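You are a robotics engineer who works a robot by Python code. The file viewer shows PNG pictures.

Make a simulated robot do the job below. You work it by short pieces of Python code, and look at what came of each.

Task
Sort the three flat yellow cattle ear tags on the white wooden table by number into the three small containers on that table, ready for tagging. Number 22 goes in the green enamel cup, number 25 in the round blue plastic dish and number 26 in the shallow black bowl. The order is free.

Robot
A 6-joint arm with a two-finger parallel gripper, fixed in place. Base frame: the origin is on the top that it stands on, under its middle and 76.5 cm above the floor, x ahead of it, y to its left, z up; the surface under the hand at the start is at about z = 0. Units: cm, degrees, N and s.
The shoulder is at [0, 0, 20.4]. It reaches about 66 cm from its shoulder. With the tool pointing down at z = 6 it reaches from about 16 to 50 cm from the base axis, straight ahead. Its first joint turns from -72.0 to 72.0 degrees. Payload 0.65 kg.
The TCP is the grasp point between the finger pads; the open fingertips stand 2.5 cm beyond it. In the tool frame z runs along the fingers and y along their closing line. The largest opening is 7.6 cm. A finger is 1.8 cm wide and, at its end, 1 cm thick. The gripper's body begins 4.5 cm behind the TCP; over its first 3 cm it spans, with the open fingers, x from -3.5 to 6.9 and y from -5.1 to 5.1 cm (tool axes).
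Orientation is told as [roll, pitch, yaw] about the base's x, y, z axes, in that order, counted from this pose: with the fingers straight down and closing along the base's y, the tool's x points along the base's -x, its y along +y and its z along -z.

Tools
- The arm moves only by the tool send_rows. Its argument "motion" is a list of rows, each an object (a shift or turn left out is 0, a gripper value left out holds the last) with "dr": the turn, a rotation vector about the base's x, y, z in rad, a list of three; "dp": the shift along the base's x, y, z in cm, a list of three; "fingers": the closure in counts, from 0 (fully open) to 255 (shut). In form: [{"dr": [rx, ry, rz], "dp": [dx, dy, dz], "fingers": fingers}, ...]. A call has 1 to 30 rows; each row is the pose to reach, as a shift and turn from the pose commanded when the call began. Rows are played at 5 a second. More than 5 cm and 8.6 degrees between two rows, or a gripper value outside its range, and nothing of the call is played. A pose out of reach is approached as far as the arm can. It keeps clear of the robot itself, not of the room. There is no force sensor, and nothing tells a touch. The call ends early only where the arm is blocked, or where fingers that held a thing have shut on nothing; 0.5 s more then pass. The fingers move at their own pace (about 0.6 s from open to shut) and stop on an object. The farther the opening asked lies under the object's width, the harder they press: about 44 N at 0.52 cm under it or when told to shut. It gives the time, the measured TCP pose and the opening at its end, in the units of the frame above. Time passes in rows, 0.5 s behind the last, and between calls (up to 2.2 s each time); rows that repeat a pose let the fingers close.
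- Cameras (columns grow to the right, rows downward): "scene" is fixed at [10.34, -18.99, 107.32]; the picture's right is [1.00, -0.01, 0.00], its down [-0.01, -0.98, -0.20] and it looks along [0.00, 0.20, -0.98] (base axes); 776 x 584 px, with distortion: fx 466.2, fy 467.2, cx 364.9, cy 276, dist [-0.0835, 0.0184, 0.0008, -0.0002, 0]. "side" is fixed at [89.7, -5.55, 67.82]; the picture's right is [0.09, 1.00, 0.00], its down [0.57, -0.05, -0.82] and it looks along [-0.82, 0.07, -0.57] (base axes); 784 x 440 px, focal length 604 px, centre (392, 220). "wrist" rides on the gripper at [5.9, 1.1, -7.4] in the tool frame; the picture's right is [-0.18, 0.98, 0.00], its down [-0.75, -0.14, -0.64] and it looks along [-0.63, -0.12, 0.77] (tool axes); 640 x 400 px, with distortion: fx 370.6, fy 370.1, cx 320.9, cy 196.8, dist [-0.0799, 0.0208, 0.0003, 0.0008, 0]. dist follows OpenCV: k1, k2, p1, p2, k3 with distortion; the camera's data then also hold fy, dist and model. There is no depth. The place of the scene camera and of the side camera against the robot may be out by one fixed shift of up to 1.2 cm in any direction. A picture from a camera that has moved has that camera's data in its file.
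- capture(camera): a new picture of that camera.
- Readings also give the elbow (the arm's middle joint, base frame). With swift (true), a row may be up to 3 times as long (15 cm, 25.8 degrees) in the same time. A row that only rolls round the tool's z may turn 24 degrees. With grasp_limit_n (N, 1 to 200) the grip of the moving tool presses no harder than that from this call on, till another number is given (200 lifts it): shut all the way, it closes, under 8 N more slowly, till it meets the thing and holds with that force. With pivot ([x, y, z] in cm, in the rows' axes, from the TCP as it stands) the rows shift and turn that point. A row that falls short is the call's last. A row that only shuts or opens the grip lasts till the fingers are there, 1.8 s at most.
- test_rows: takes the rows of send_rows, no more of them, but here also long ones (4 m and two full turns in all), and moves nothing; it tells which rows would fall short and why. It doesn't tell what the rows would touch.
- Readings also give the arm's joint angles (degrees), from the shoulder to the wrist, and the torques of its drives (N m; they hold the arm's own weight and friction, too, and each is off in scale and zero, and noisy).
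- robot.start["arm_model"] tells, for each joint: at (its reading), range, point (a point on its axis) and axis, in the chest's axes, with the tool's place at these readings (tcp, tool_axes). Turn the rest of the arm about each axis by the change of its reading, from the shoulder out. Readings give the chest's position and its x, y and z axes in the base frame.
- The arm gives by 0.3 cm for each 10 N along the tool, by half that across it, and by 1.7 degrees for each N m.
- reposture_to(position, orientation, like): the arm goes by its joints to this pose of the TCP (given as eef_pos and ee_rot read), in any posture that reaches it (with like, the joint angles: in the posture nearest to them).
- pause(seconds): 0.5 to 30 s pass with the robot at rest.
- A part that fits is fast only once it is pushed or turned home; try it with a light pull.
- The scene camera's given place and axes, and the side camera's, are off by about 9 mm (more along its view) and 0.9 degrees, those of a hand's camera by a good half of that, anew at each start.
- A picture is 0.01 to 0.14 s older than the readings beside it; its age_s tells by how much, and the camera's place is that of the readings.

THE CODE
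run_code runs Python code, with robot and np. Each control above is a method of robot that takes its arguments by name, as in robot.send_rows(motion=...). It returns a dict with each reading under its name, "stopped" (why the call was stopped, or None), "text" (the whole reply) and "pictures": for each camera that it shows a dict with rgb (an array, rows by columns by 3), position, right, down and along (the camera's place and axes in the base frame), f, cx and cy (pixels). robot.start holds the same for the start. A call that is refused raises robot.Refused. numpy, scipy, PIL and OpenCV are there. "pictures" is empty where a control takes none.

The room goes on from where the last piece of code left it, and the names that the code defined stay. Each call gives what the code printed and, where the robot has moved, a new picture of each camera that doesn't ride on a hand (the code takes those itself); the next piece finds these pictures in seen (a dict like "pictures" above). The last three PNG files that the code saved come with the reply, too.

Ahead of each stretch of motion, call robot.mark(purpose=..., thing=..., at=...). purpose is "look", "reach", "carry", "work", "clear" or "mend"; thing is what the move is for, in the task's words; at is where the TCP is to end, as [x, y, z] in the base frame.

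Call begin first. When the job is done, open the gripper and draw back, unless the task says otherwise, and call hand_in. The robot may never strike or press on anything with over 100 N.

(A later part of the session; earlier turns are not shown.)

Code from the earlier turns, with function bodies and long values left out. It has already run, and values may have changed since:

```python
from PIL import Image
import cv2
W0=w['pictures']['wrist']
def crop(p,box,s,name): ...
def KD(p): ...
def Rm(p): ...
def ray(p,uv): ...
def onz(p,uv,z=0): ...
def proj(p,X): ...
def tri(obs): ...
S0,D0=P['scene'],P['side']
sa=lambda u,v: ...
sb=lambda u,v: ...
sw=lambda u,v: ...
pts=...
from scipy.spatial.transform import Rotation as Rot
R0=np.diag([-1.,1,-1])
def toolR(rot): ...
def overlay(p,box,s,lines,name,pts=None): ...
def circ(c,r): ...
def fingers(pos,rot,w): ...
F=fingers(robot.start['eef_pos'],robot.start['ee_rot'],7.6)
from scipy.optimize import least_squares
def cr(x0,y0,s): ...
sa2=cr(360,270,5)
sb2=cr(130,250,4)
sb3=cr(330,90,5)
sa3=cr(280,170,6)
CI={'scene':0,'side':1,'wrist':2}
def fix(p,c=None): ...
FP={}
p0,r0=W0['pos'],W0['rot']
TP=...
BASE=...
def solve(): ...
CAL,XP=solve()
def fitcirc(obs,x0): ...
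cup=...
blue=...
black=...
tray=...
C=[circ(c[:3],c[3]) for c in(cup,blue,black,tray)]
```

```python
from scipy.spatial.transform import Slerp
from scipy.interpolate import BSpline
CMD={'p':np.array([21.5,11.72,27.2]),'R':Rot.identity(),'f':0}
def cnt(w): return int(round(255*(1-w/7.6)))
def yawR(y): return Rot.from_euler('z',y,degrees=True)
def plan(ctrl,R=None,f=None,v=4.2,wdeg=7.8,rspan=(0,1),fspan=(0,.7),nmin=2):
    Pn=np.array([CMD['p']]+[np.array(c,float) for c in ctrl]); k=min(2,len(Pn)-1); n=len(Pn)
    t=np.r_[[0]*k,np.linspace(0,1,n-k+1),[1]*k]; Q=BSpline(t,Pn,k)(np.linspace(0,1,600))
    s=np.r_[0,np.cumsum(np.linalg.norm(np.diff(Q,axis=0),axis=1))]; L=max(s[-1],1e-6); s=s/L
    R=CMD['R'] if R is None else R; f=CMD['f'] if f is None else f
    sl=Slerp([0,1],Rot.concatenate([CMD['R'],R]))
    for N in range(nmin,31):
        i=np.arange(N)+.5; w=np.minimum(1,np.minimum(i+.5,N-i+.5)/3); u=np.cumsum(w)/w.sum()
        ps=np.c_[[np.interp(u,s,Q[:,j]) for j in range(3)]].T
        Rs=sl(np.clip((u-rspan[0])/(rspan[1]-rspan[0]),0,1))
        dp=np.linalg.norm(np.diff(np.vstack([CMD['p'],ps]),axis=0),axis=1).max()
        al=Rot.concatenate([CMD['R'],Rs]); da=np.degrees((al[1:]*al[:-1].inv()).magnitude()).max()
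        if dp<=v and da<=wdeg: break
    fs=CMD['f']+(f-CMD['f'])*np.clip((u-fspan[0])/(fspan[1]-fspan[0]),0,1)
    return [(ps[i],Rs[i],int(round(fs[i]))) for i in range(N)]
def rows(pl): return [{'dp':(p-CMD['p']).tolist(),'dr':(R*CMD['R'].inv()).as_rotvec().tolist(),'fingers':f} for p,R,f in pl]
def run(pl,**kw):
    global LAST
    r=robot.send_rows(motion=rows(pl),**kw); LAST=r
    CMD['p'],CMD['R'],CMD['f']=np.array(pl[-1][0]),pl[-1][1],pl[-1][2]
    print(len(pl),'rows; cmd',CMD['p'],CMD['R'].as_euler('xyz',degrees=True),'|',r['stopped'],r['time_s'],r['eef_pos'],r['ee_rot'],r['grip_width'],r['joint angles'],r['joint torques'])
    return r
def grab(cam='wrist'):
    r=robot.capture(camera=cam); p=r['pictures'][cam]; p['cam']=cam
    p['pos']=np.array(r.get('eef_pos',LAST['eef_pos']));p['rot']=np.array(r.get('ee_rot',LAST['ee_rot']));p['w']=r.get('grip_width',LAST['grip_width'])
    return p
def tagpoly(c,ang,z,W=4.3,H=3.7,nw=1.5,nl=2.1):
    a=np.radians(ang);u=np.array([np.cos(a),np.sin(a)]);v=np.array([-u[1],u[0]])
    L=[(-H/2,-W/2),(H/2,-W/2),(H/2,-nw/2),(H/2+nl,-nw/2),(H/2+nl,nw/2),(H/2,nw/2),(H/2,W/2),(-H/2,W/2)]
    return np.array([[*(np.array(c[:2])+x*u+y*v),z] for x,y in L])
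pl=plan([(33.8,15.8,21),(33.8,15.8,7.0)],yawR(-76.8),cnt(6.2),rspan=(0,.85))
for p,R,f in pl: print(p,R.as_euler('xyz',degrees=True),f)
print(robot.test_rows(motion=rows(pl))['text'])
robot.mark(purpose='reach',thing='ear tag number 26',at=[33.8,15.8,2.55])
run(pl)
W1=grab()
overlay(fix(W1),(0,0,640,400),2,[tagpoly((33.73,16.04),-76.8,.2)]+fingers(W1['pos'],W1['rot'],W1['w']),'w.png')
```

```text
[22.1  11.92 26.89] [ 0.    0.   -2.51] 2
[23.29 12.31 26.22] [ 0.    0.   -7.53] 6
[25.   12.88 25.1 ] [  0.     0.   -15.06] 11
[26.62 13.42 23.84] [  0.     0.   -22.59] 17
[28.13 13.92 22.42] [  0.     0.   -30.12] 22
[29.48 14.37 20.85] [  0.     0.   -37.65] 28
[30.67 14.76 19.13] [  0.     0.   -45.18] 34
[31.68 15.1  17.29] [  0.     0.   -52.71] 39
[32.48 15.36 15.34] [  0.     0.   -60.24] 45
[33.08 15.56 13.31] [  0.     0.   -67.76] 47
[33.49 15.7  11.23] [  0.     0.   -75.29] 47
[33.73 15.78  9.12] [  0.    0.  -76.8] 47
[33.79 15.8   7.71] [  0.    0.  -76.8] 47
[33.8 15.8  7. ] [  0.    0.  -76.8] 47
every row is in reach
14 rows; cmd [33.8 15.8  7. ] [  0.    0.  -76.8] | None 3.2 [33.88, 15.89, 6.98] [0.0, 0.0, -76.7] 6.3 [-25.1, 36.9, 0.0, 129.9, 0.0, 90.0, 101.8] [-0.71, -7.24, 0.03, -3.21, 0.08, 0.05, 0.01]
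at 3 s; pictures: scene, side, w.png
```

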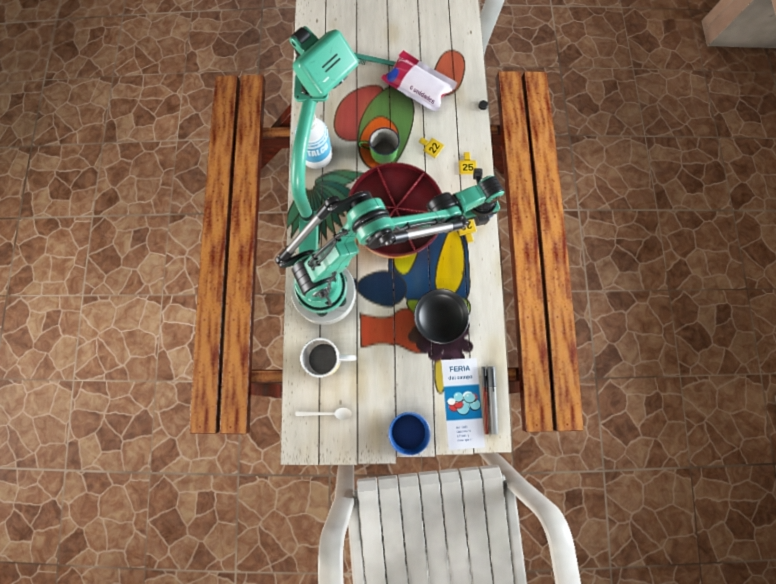

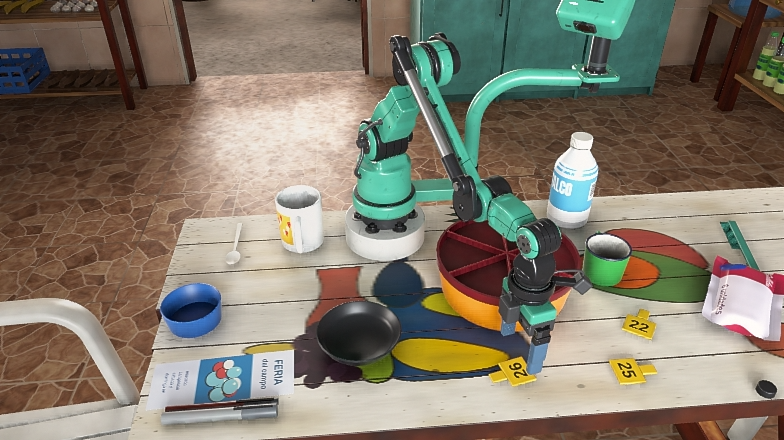

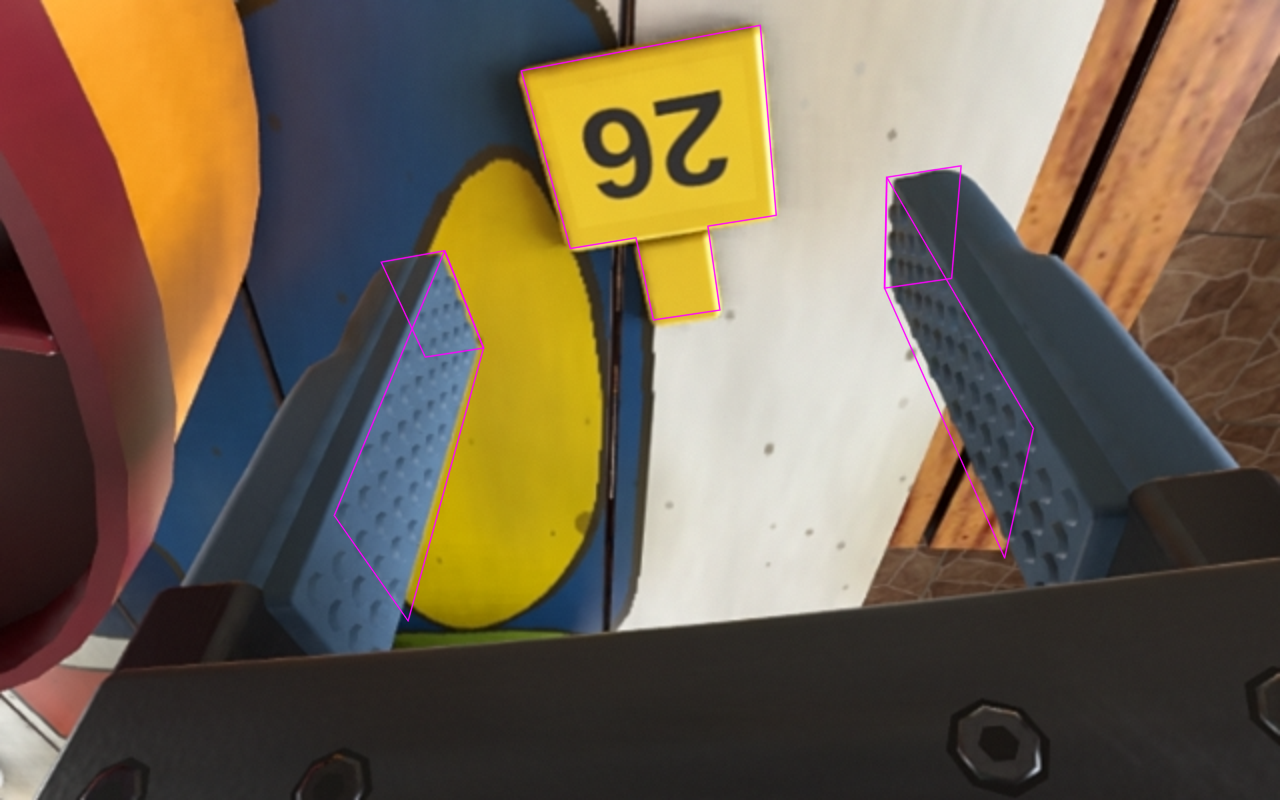

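```python
S1,D1=seen['scene'],seen['side'];S1['cam']='scene';D1['cam']='side'
for k,uv in {'26a':(521,72),'26b':(760,26),'26c':(776,215),'26d':(571,250)}.items(): FP[k][2].append((W1,sw(*uv)))
sw5=cr(330,55,5)
FP['k2']=(0,.05,[(D0,sb(424,705)),(W0,sw5(492,268)),(W1,sw(892,134))])
CAL,XP=solve()
crop(W1,(240,0,410,180),6,'w.png')
overlay(fix(D1),(470,250,600,400),7,fingers(W1['pos'],W1['rot'],W1['w']),'a.png')
overlay(fix(S1),(400,120,490,190),12,[tagpoly((26.93,36.7),144.4,.2),tagpoly((35.16,31.37),89,.2)],'b.png')
```

```text
26a [31.24 17.34  0.3 ] [0.4 0.2 0.6 0.1]
26b [35.41 18.29  0.26] [0.3 0.4 0.7 0.7]
26c [36.24 14.71  0.28] [0.2 0.5 1.  0.9]
26d [32.1  13.7   0.25] [0.2 0.3 0.4 0.6]
25a [33.04 29.46  0.33] [0.1 0.4 0.8]
25b [37.37 29.37  0.28] [0.5 0.3]
25c [37.41 33.05  0.33] [0.4 0.5 1. ]
25d [33.12 33.14  0.32] [0.2 0.1 0.3]
f1 [ 26.56 -15.49   0.03] [0.1 0.1 0.3]
f2 [ 34.56 -15.23   0.04] [0.2 0.  0.5]
f3 [ 35.4  -34.65   0.02] [0.5 0.4]
f4 [ 27.5  -35.07   0.02] [0.4 0.3]
v1 [ 8.42 -4.87 -0.01] [0.9 0.6]
v2 [  8.45 -12.32  -0.  ] [0.4 0.3]
knot [36.97 24.06 -0.01] [0. 0.]
22b [27.25 33.78  0.35] [0.1 0.2]
22c [29.71 37.23  0.29] [0.2 0.4]
22d [26.82 39.35  0.33] [0.1 0.2]
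k2 [37.21 17.61  2.76] [ 7.9 39.6  5.1]
tp wrist [-0.77 -1.02]
tp wrist [1.19 1.64]
tp wrist [ 0.46 -0.94]
tp wrist [-0.5   1.16]
tp side [0.23 0.34]
tp side [-0.11  0.56]
tp side [-0.22 -0.1 ]
tp side [ 0.21 -0.11]
tp scene [0.15 0.07]
tp scene [-0.26  0.  ]
[[-0.28  0.44 -0.42  0.22  0.43 -0.12]
 [-0.61 -0.58 -1.2  -0.46 -0.63  0.04]
 [-0.09 -0.35  0.54  0.46 -0.55  0.04]] [ 0.09  7.16 -0.01] 261.2846605023646
at 3 s; pictures: w.png, a.png, b.png
```

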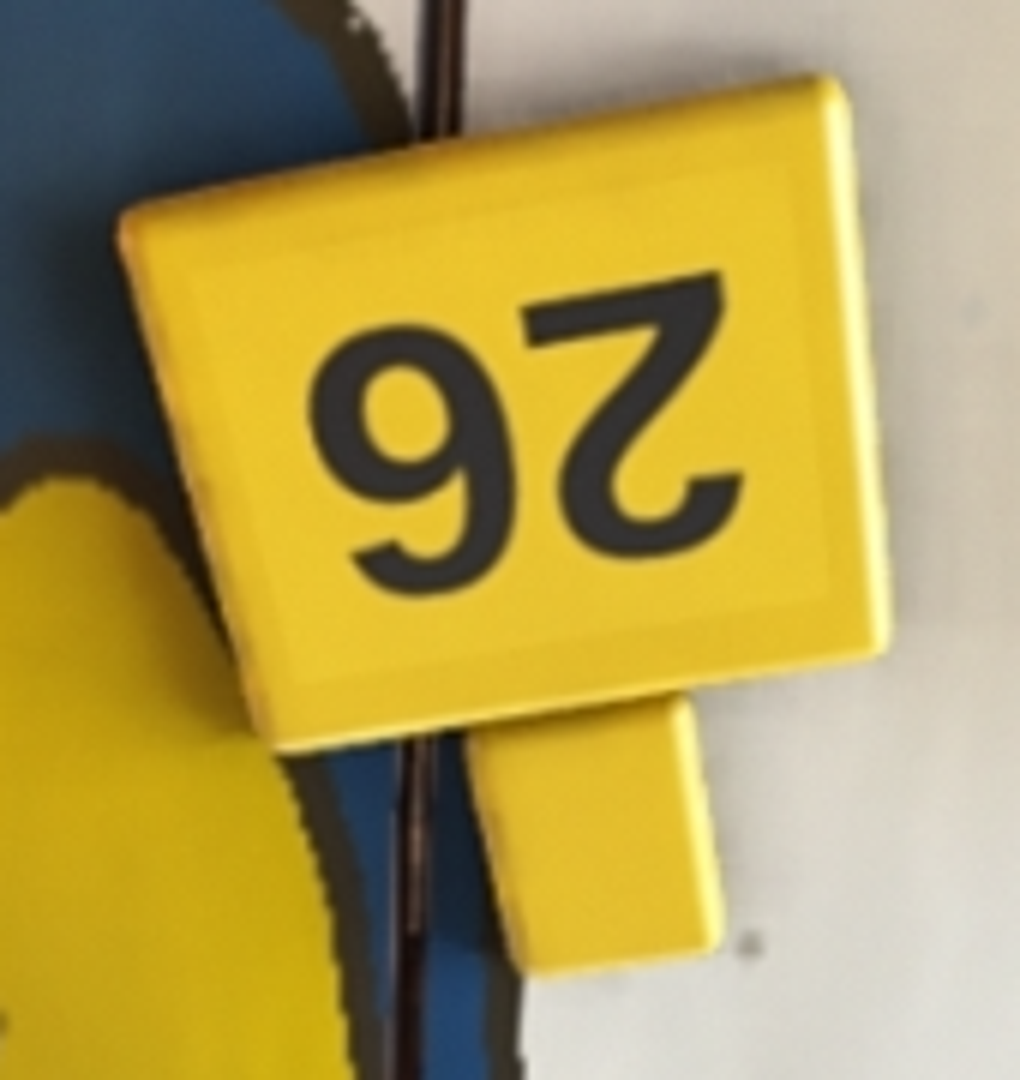

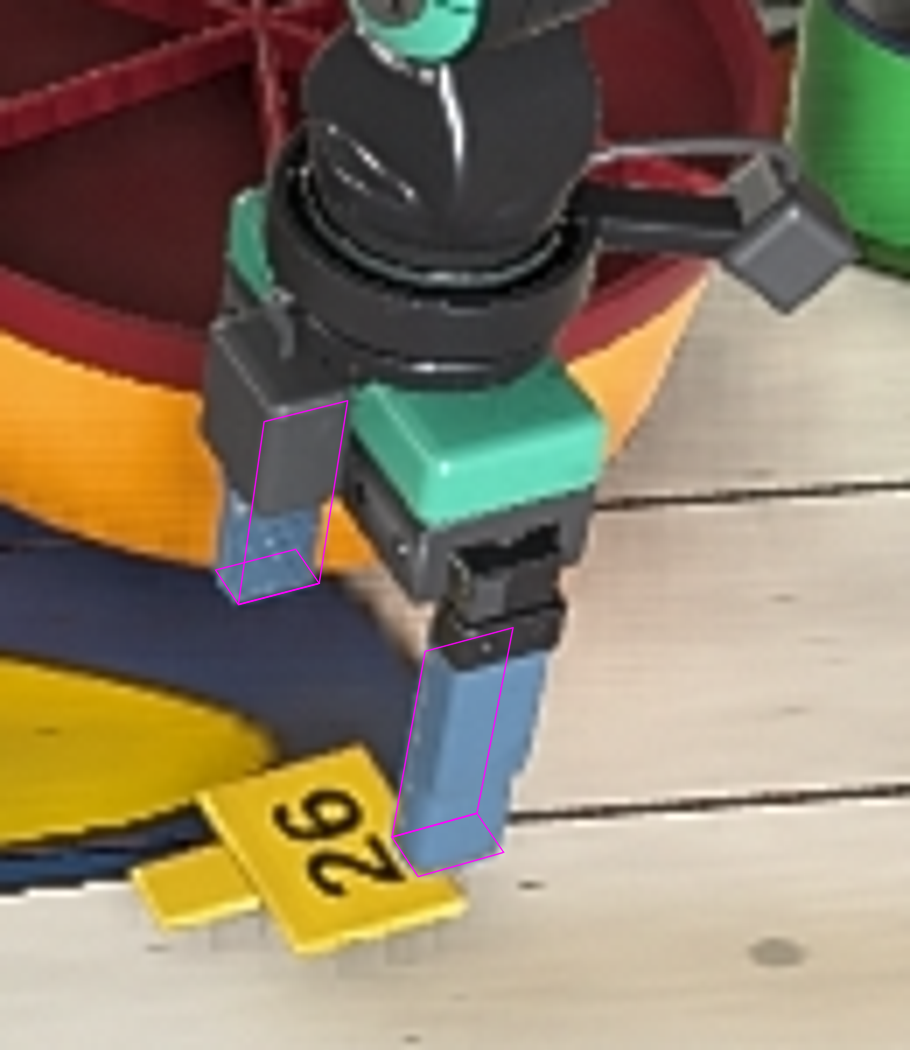

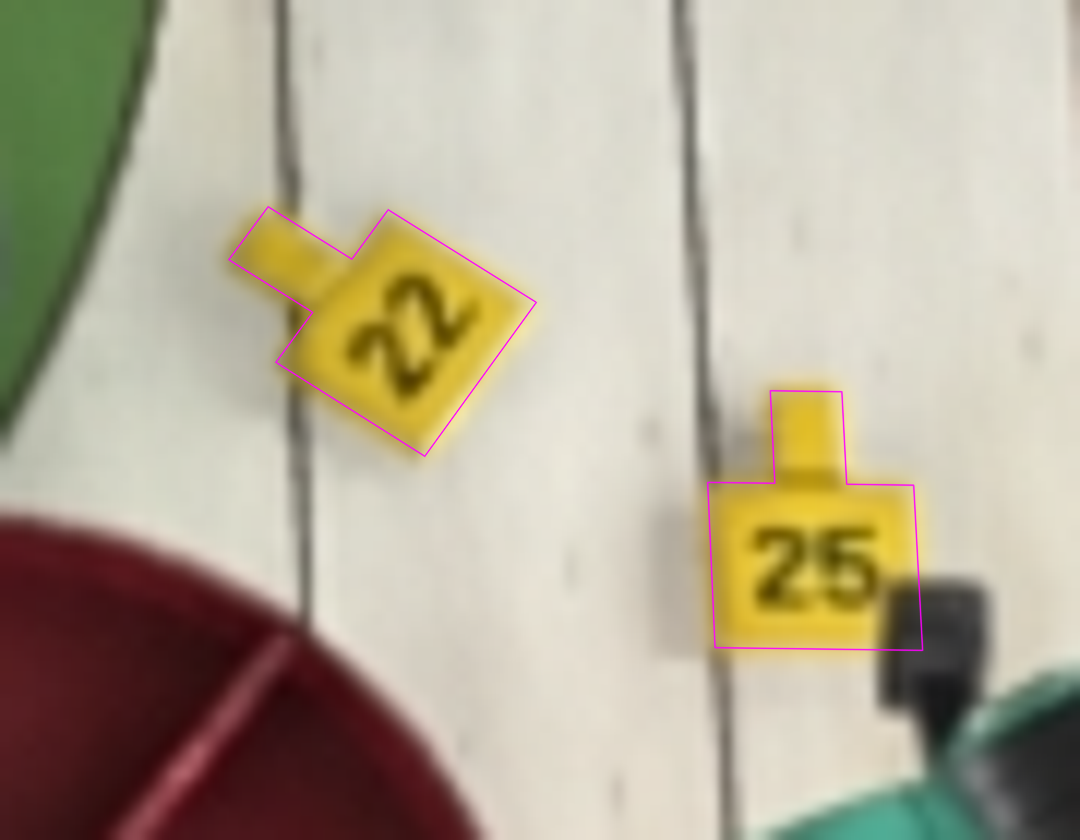

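```python
import io,contextlib
FP['k2'][2].pop()
with contextlib.redirect_stdout(io.StringIO()) as f: CAL,XP=solve()
print(f.getvalue()[-190:]); print(np.mean([XP['26'+k] for k in 'abcd'],axis=0))
pl=plan([(33.75,15.72,2.55)],v=1.5)
pl+= [(pl[-1][0],pl[-1][1],255)]
run(pl,grasp_limit_n=20)
W2=grab()
overlay(fix(W2),(0,0,640,400),2,[tagpoly((33.73,16.04),-76.8,.25)]+fingers(W2['pos'],W2['rot'],W2['w']),'w.png')
crop(grab('side'),(470,280,600,400),7,'a.png')
```

```text
.2  0.03]
tp scene [-0.22 -0.03]
[[-0.16  0.33 -0.29  0.25  0.51 -0.07]
 [-0.56 -0.54 -1.08 -0.45 -0.68  0.1 ]
 [-0.12 -0.36  0.5   0.39 -0.35 -0.01]] [ 0.09  7.18 -0.13] 17.795043907766633

[33.74 16.02  0.21]
5 rows; cmd [33.75 15.72  2.55] [  0.    0.  -76.8] | None 6.0 [33.89, 15.56, 2.54] [0.0, 0.0, -76.7] 4.31 [-24.7, 45.6, 0.0, 139.4, 0.0, 90.0, 101.4] [-0.5, -7.41, 0.02, -2.75, 0.06, 0.03, 0.0]
at 6 s; pictures: scene, side, w.png, a.png
```

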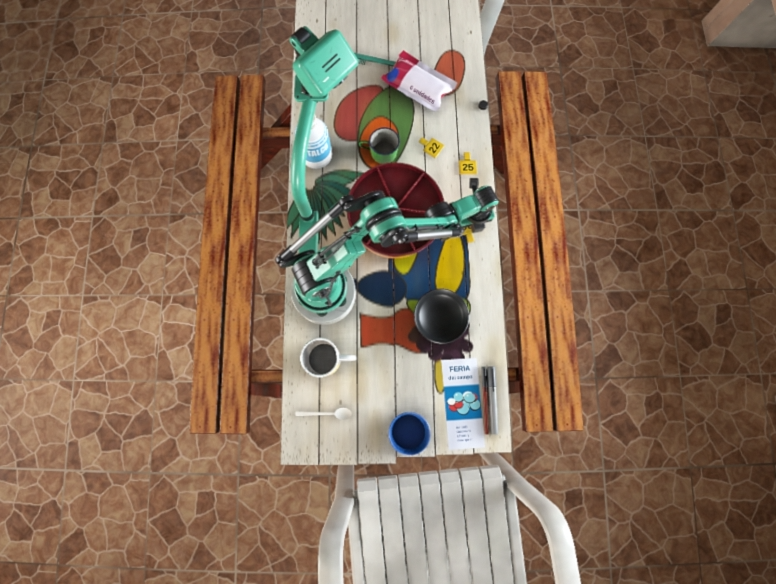

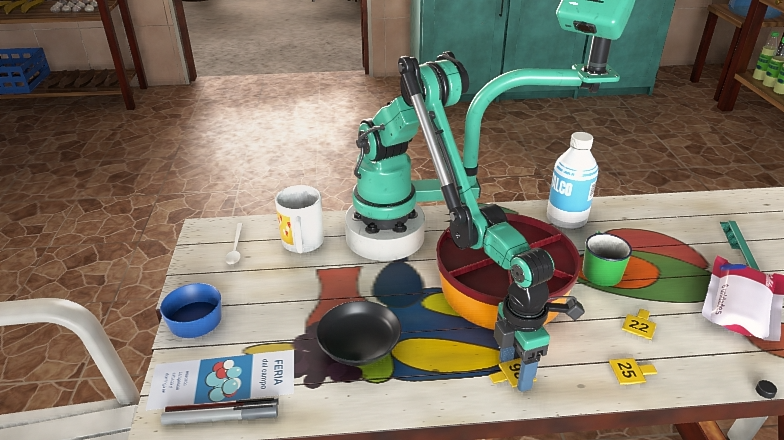

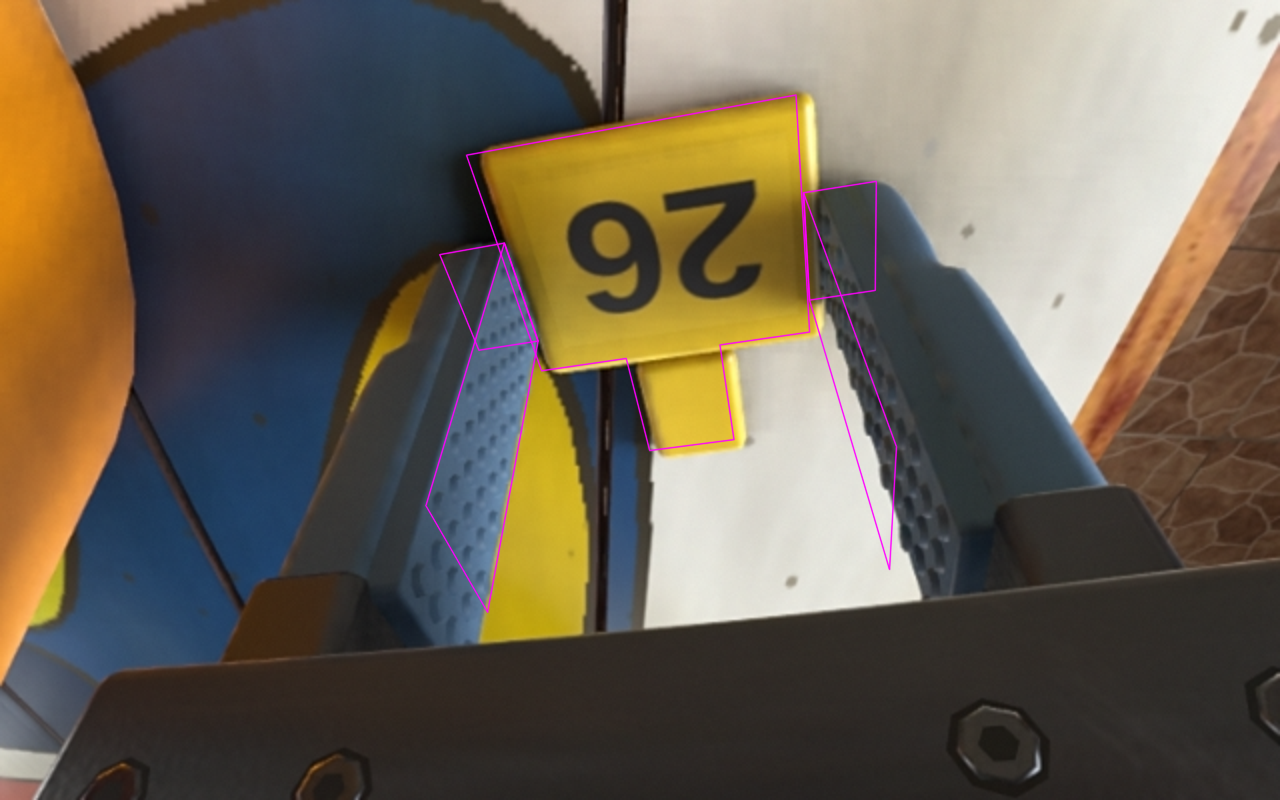

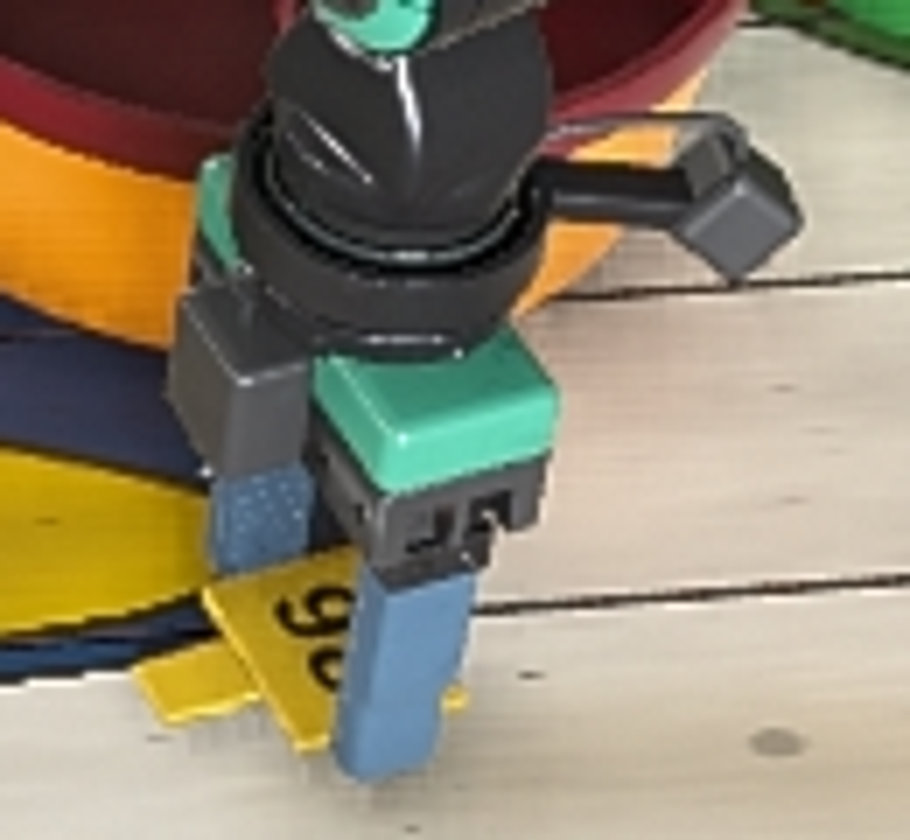

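```python
robot.mark(purpose='carry',thing='ear tag number 26 to the shallow black bowl',at=[26.45,-5.6,3.5])
pl=plan([(33.8,15.7,9.5),(26.45,-5.6,11.5),(26.45,-5.6,3.5)],v=3.2)
for p,R,f in pl: print(p)
run(pl)
W3=grab()
overlay(fix(W3),(0,0,640,400),2,[circ(black[:3],black[3])],'w.png')
crop(grab('side'),(290,260,430,390),7,'a.png')
```

```text
[33.74 15.66  3.57]
[33.56 15.11  5.53]
[32.94 13.25  7.85]
[32.07 10.69  9.29]
[31.1   7.89 10.09]
[30.11  5.01 10.5 ]
[29.11  2.11 10.6 ]
[28.12 -0.76 10.2 ]
[27.22 -3.38  8.93]
[26.62 -5.11  6.51]
[26.47 -5.55  4.52]
[26.45 -5.6   3.5 ]
12 rows; cmd [26.45 -5.6   3.5 ] [  0.    0.  -76.8] | None 8.8 [26.31, -5.5, 3.51] [0.2, -0.1, -76.7] 4.31 [12.0, 25.8, 0.0, 155.7, 0.0, 89.9, 64.6] [-0.36, -5.38, 0.16, -2.1, -0.19, 0.09, 0.06]
at 9 s; pictures: scene, side, w.png, a.png
```

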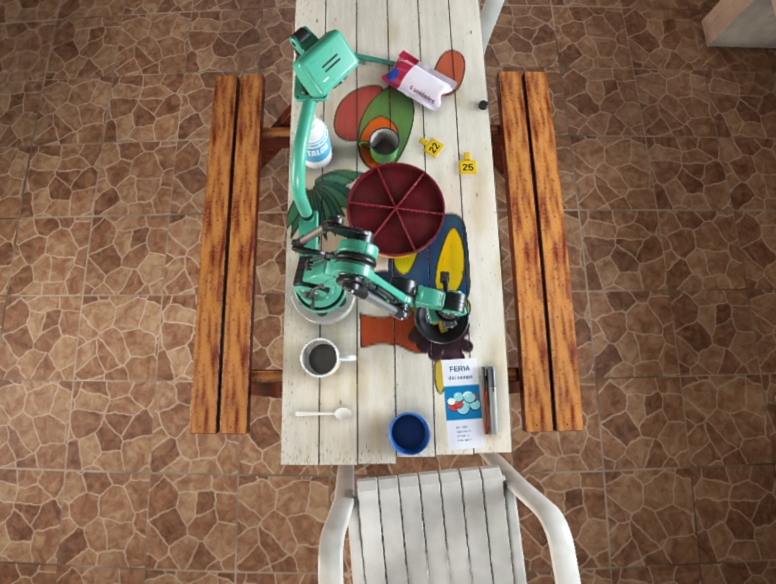

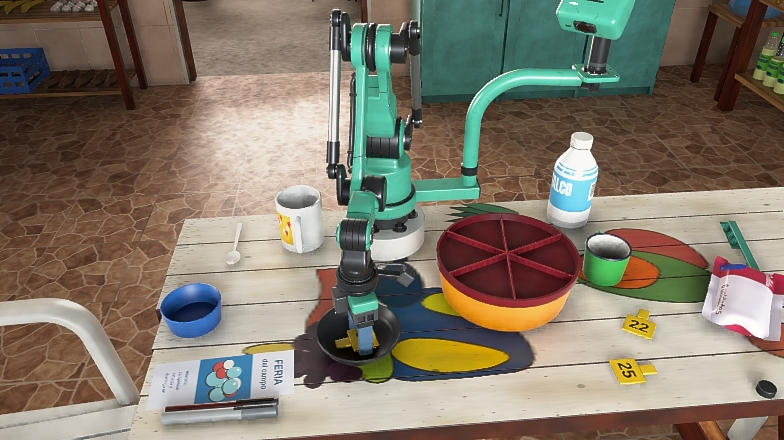

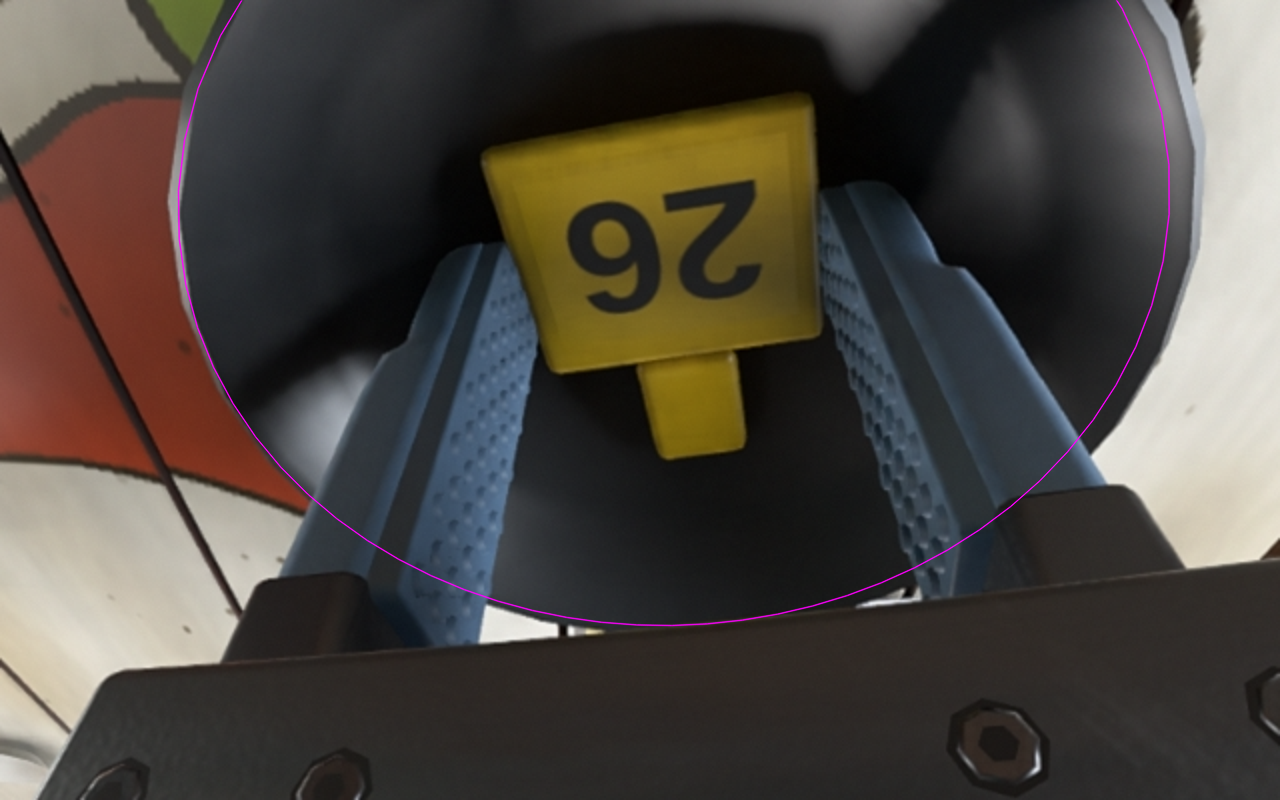

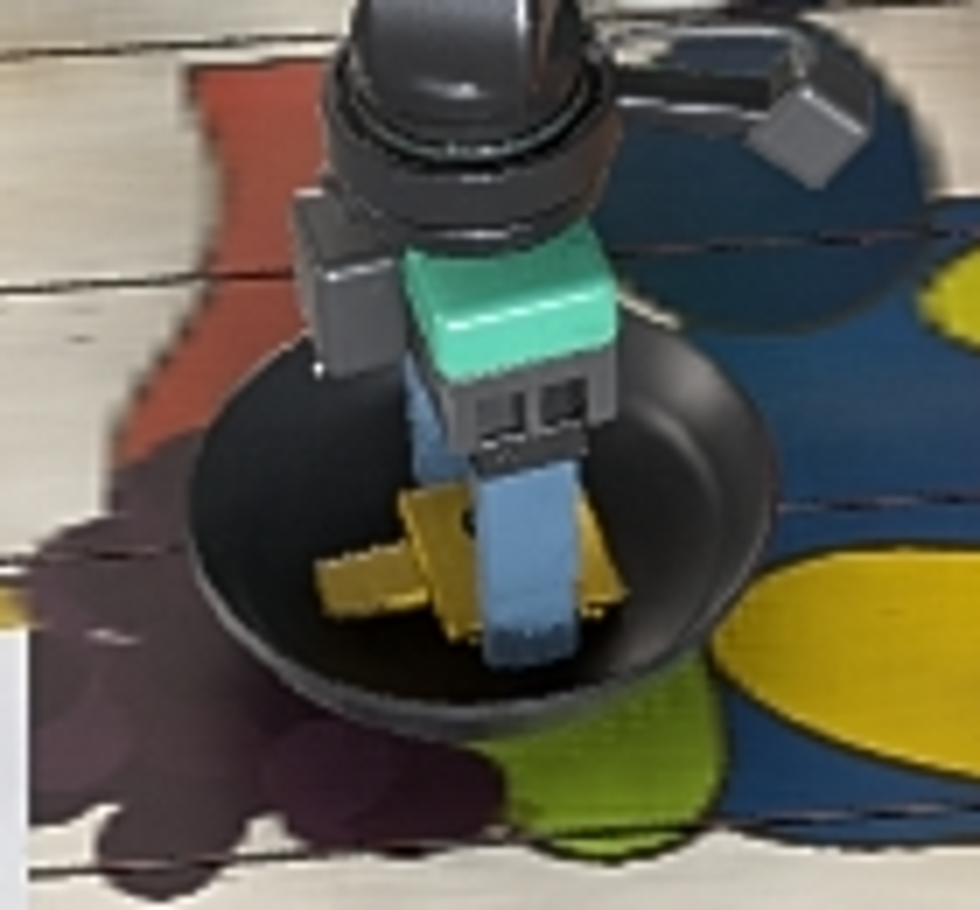

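```python
Rcup=yawR(0)*Rot.from_euler('y',55,degrees=True)
print(robot.test_rows(motion=rows([(np.array([24.45,38.47,14]),yawR(-35.6),255),(np.array([24.45,38.47,2.5]),yawR(-35.6),255),(np.array([22,37,12]),yawR(-15)*Rot.from_euler('y',30,degrees=True),255),(np.array([17.7,35.7,13]),Rcup,255),(np.array([17.7,35.7,6.6]),Rcup,255)]))['text'])
robot.mark(purpose='clear',thing='ear tag number 26',at=[26.45,-5.6,3.5])
run([(CMD['p'].copy(),CMD['R'],cnt(5.4))])
W4=grab(); crop(W4,(0,0,640,400),1,'w.png')
```

```text
would fall short: row 4, 5 (row 4: joint 5 at its end (1 is at the shoulder); short by 1.6 cm and 10.0 degrees; no clear posture reaches the last pose from here; it does with the tool turned by [9.0, 0.0, -12.0] degrees about the base axes)
1 rows; cmd [26.45 -5.6   3.5 ] [  0.    0.  -76.8] | None 9.5 [26.43, -5.62, 3.62] [0.2, -0.1, -76.7] 5.42 [12.0, 25.7, 0.0, 155.5, 0.0, 90.0, 64.6] [-0.27, -5.12, 0.0, -1.54, 0.12, 0.14, -0.02]
at 10 s; pictures: scene, side, w.png
```

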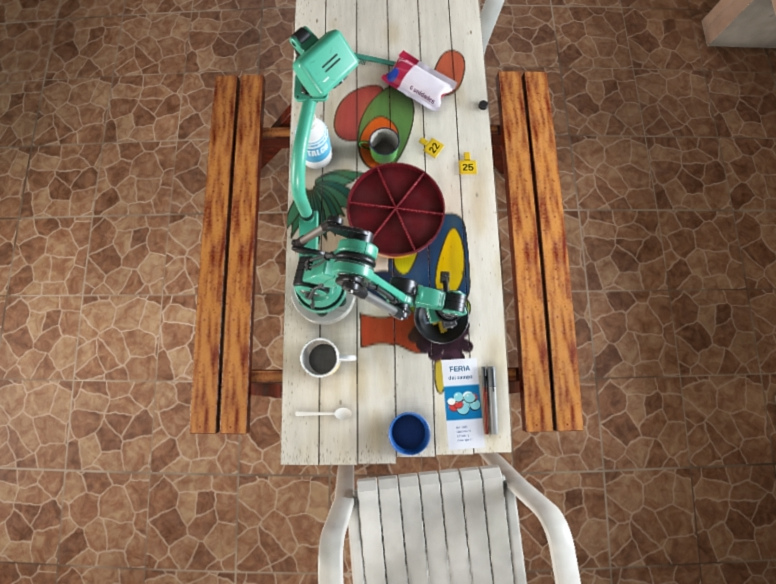

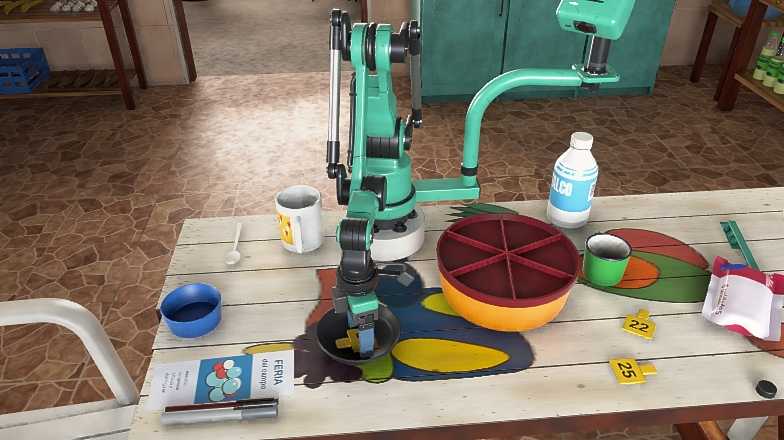

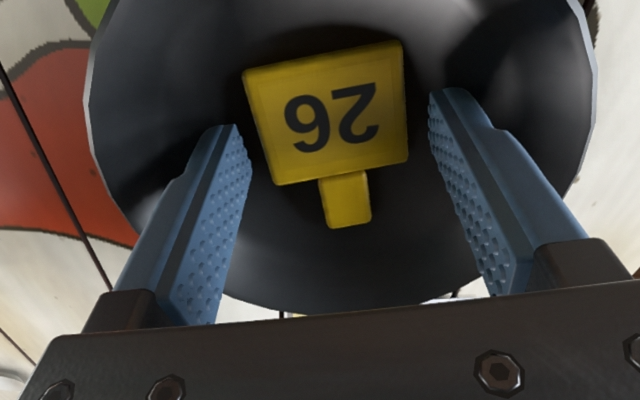

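```python
Rcup=yawR(-14)*Rot.from_euler('y',55,degrees=True)
t=robot.test_rows(motion=rows([(np.array([24.45,38.47,14]),yawR(-35.6),255),(np.array([24.45,38.47,2.5]),yawR(-35.6),255),(np.array([22,37,13]),yawR(-25)*Rot.from_euler('y',30,degrees=True),255),(np.array([15,35.5,14]),Rcup,255),(np.array([15,35.5,6.6]),Rcup,255)]))['text']
print(t)
if 'every row' in t:
    pl=plan([(26.45,-5.6,14),(26.2,3,15.5),(24.8,32,15.5),(24.45,38.47,13.5),(24.45,38.47,6.5)],yawR(-35.6),cnt(3.5),rspan=(.12,.85),fspan=(.2,.7),v=4.4)
    robot.mark(purpose='reach',thing='ear tag number 22',at=[24.45,38.47,2.55])
    run(pl)
    W5=grab()
    overlay(fix(W5),(0,0,640,400),2,[tagpoly((26.93,36.7),144.4,.2,nl=2.2)]+fingers(W5['pos'],W5['rot'],W5['w']),'w.png')
    overlay(fix(grab('side')),(560,200,720,360),6,fingers(W5['pos'],W5['rot'],W5['w']),'a.png')
```

```text
every row is in reach
16 rows; cmd [24.45 38.47  6.5 ] [  0.    0.  -35.6] | None 13.1 [24.34, 38.54, 6.28] [-0.1, -0.1, -35.6] 3.44 [-57.8, 59.3, 0.0, 112.6, -0.1, 90.1, 93.4] [-0.62, -9.58, 0.03, -3.79, 0.1, 0.0, 0.0]
at 13 s; pictures: scene, side, w.png, a.png
```

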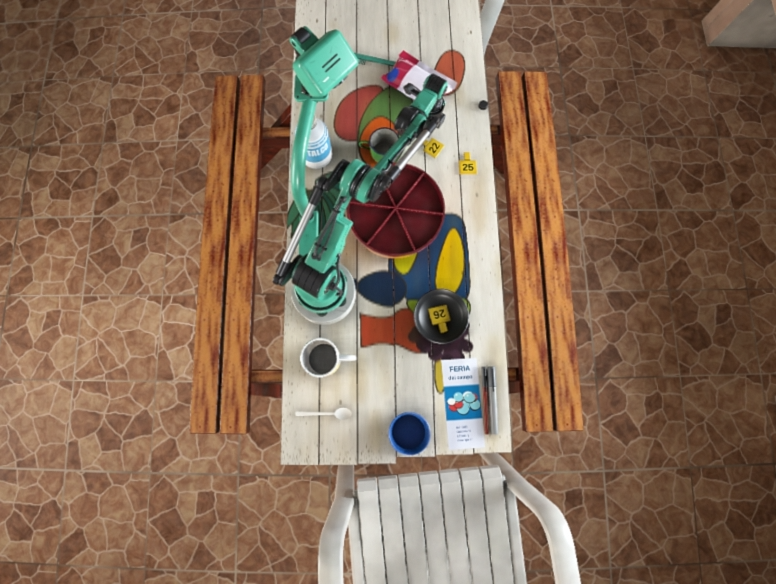

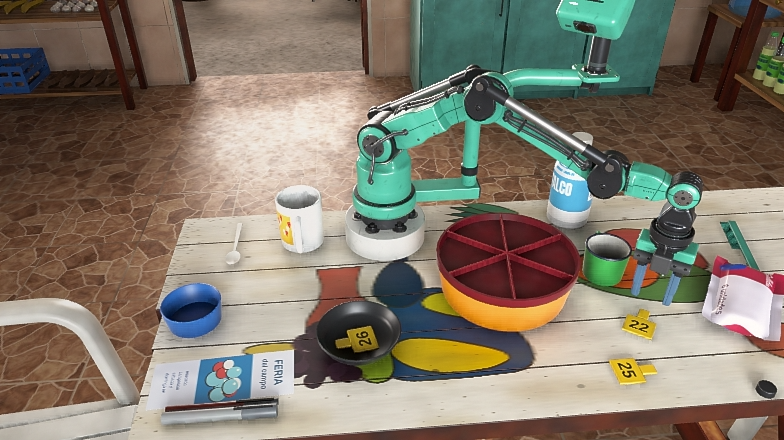

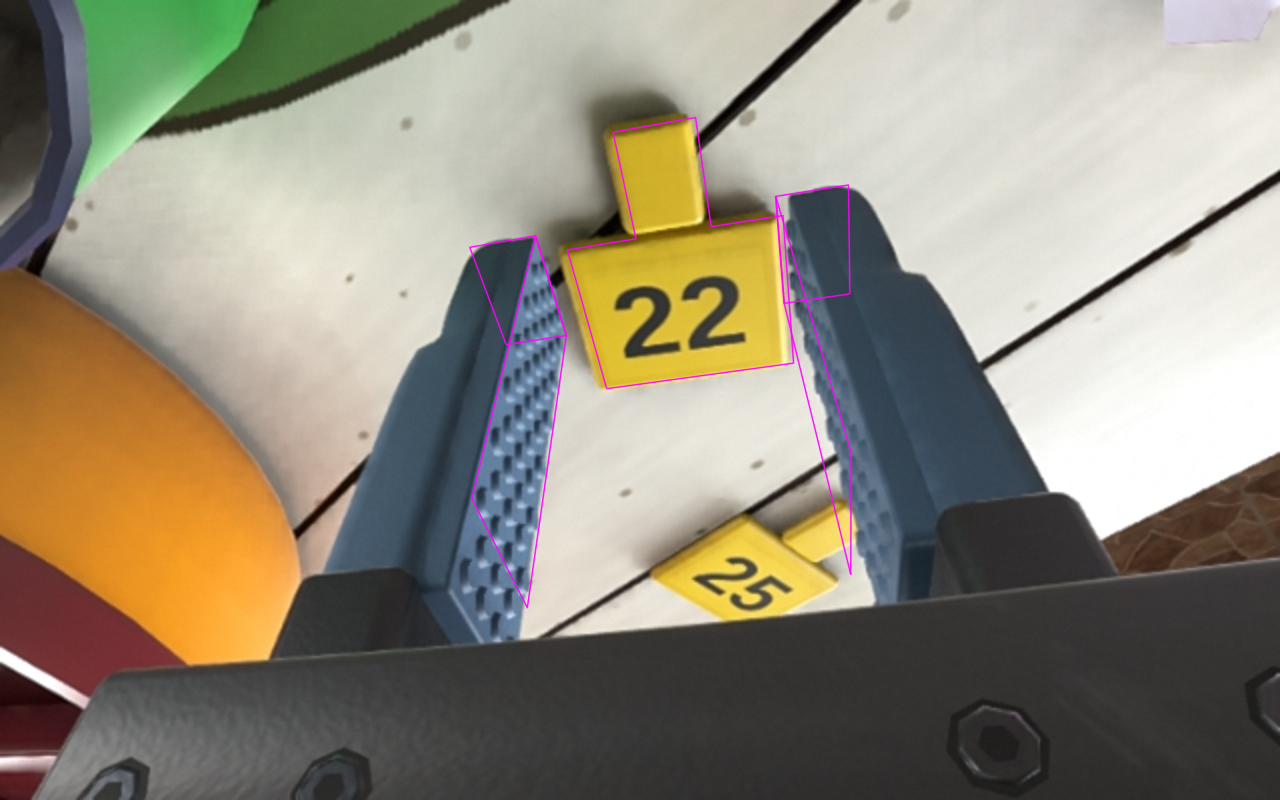

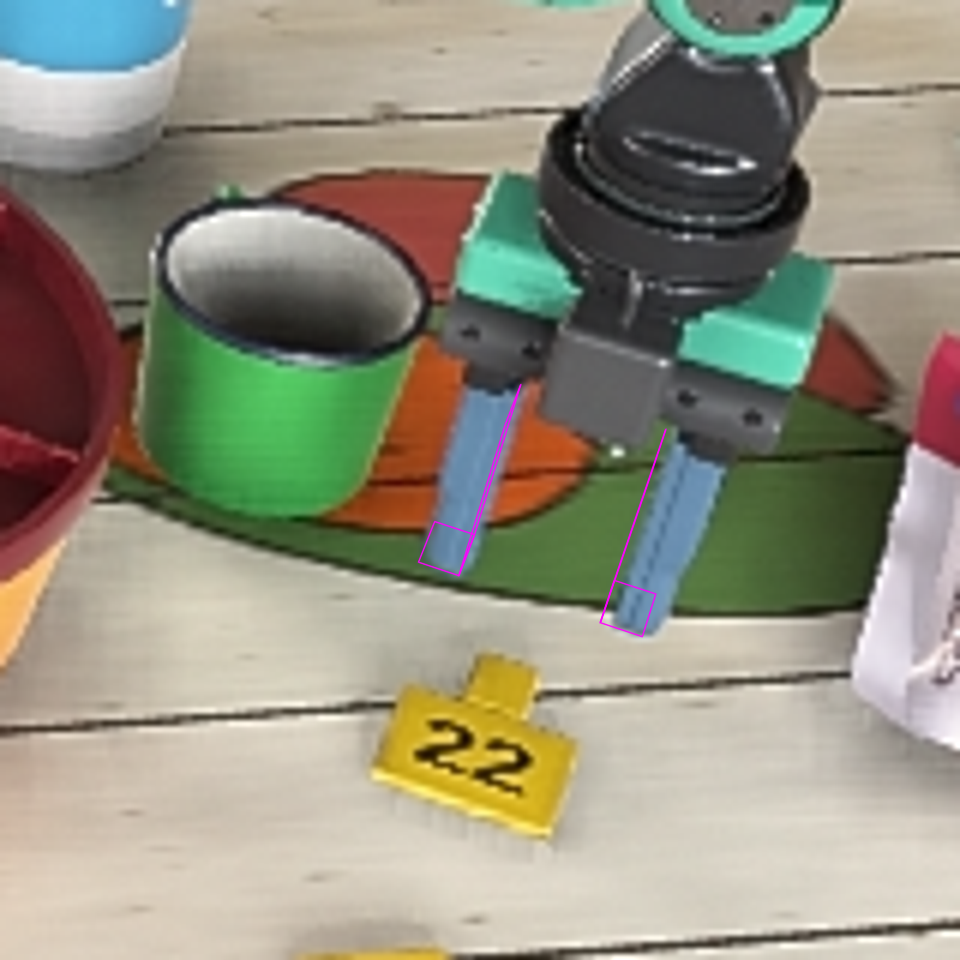

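```python
D5=grab('side')
for k,uv in {'22b':(599,389),'22c':(788,364),'22d':(777,214),'25a':(650,573),'25d':(746,514),'25c':(839,581)}.items(): FP[k][2].append((W5,sw(*uv)))
FP['22a']=(.35,.1,[(D0,sb(752,456)),(W5,sw(561,250))])
sb5=cr(560,200,6); a=(W5['pos'],W5['rot'],W5['w'])
TP+=[(D5,*a,(-.9,-1,0,2.5),sb5(468,577)),(D5,*a,(-.9,1,0,2.5),sb5(614,627)),(D5,*a,(-.9,-1,1,2.5),sb5(426,565)),(D5,*a,(-.9,1,1,2.5),sb5(655,639)),
(W5,*a,(.9,-1,0,2.5),sw(535,237)),(W5,*a,(.9,1,0,2.5),sw(790,195)),(W5,*a,(-.9,-1,0,2.5),sw(563,335)),(W5,*a,(-.9,1,0,2.5),sw(795,299))]
with contextlib.redirect_stdout(io.StringIO()) as f: CAL,XP=solve()
print(f.getvalue()[-420:])
for n in('22','25'):
    print(n,[XP[n+k] for k in 'abcd'],np.mean([XP[n+k] for k in 'abcd'],axis=0))
N=np.array([onz(fix(W5),sw(*u),.25) for u in[(605,130),(690,116),(704,224),(626,236)]]);print(N,N.mean(0))
print(LAST['eef_pos'],W5['pos'])
```

```text
side [-0.11 -0.15]
tp side [ 0.35 -0.16]
tp scene [ 0.22 -0.01]
tp scene [-0.19 -0.05]
tp side [-0.96 -0.04]
tp side [-0.45 -0.05]
tp side [-0.7 -0.3]
tp side [-0.25  0.31]
tp wrist [-1.16 -0.96]
tp wrist [-2.19 -0.35]
tp wrist [0.17 0.09]
tp wrist [-1.16  1.52]
[[ 0.03  0.48 -0.4   0.16  0.57  0.13]
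 [-0.73 -0.01 -1.15 -0.59 -0.73  0.42]
 [-0.15 -0.44  0.52  0.4  -0.26 -0.22]] [ 0.08  7.23 -0.12] 29.044191310247257

22 [array([24.09, 35.9 ,  0.19]), array([27.04, 33.77,  0.26]), array([29.54, 37.25,  0.23]), array([26.56, 39.41,  0.18])] [26.8  36.58  0.21]
25 [array([32.85, 29.5 ,  0.22]), array([37.18, 29.43,  0.19]), array([37.2 , 33.13,  0.21]), array([32.89, 33.19,  0.19])] [35.03 31.31  0.2 ]
[[23.04 38.35  0.25]
 [23.95 39.58  0.25]
 [25.68 38.31  0.25]
 [24.78 37.06  0.25]] [24.36 38.32  0.25]
[24.34, 38.54, 6.28] [24.34 38.54  6.28]
at 13 s; pictures: none, as the robot has not moved
```

```python
robot.mark(purpose='reach',thing='ear tag number 22',at=[24.27,38.37,2.56])
pl=plan([(24.27,38.37,2.56)],v=1.5)
pl+= [(pl[-1][0],pl[-1][1],255)]
run(pl,grasp_limit_n=20)
W6=grab()
overlay(fix(W6),(0,0,640,400),2,[tagpoly((26.8,36.58),144.4,.22,nl=2.2)]+fingers(W6['pos'],W6['rot'],W6['w'])+[circ(cup[:3],cup[3])],'w.png')
crop(grab('side'),(560,200,720,360),6,'a.png')
cupobs=[(S0,sa(*u)) for u in[(236,250),(325,162),(416,245),(325,333),(262,188),(392,187)]]+[(D0,cr(560,210,9)(*u)) for u in[(231,295),(270,236),(380,207),(500,226),(600,280),(653,365),(600,437),(500,457),(380,435),(280,375)]]+[(W5,sw(*u)) for u in[(84,20),(91,135),(75,195),(30,255)]]
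cup=fitcirc(cupobs,cup)
```

```text
5 rows; cmd [24.27 38.37  2.56] [  0.    0.  -35.6] | None 15.9 [24.21, 38.25, 2.51] [-0.1, -0.1, -35.6] 1.55 [-57.7, 64.3, 0.0, 119.6, -0.1, 90.1, 93.3] [-0.34, -9.36, 0.04, -3.35, 0.05, 0.03, -0.01]
[14.23 35.51  5.84  3.66] 0.17037300839322445
at 16 s; pictures: scene, side, w.png, a.png
```

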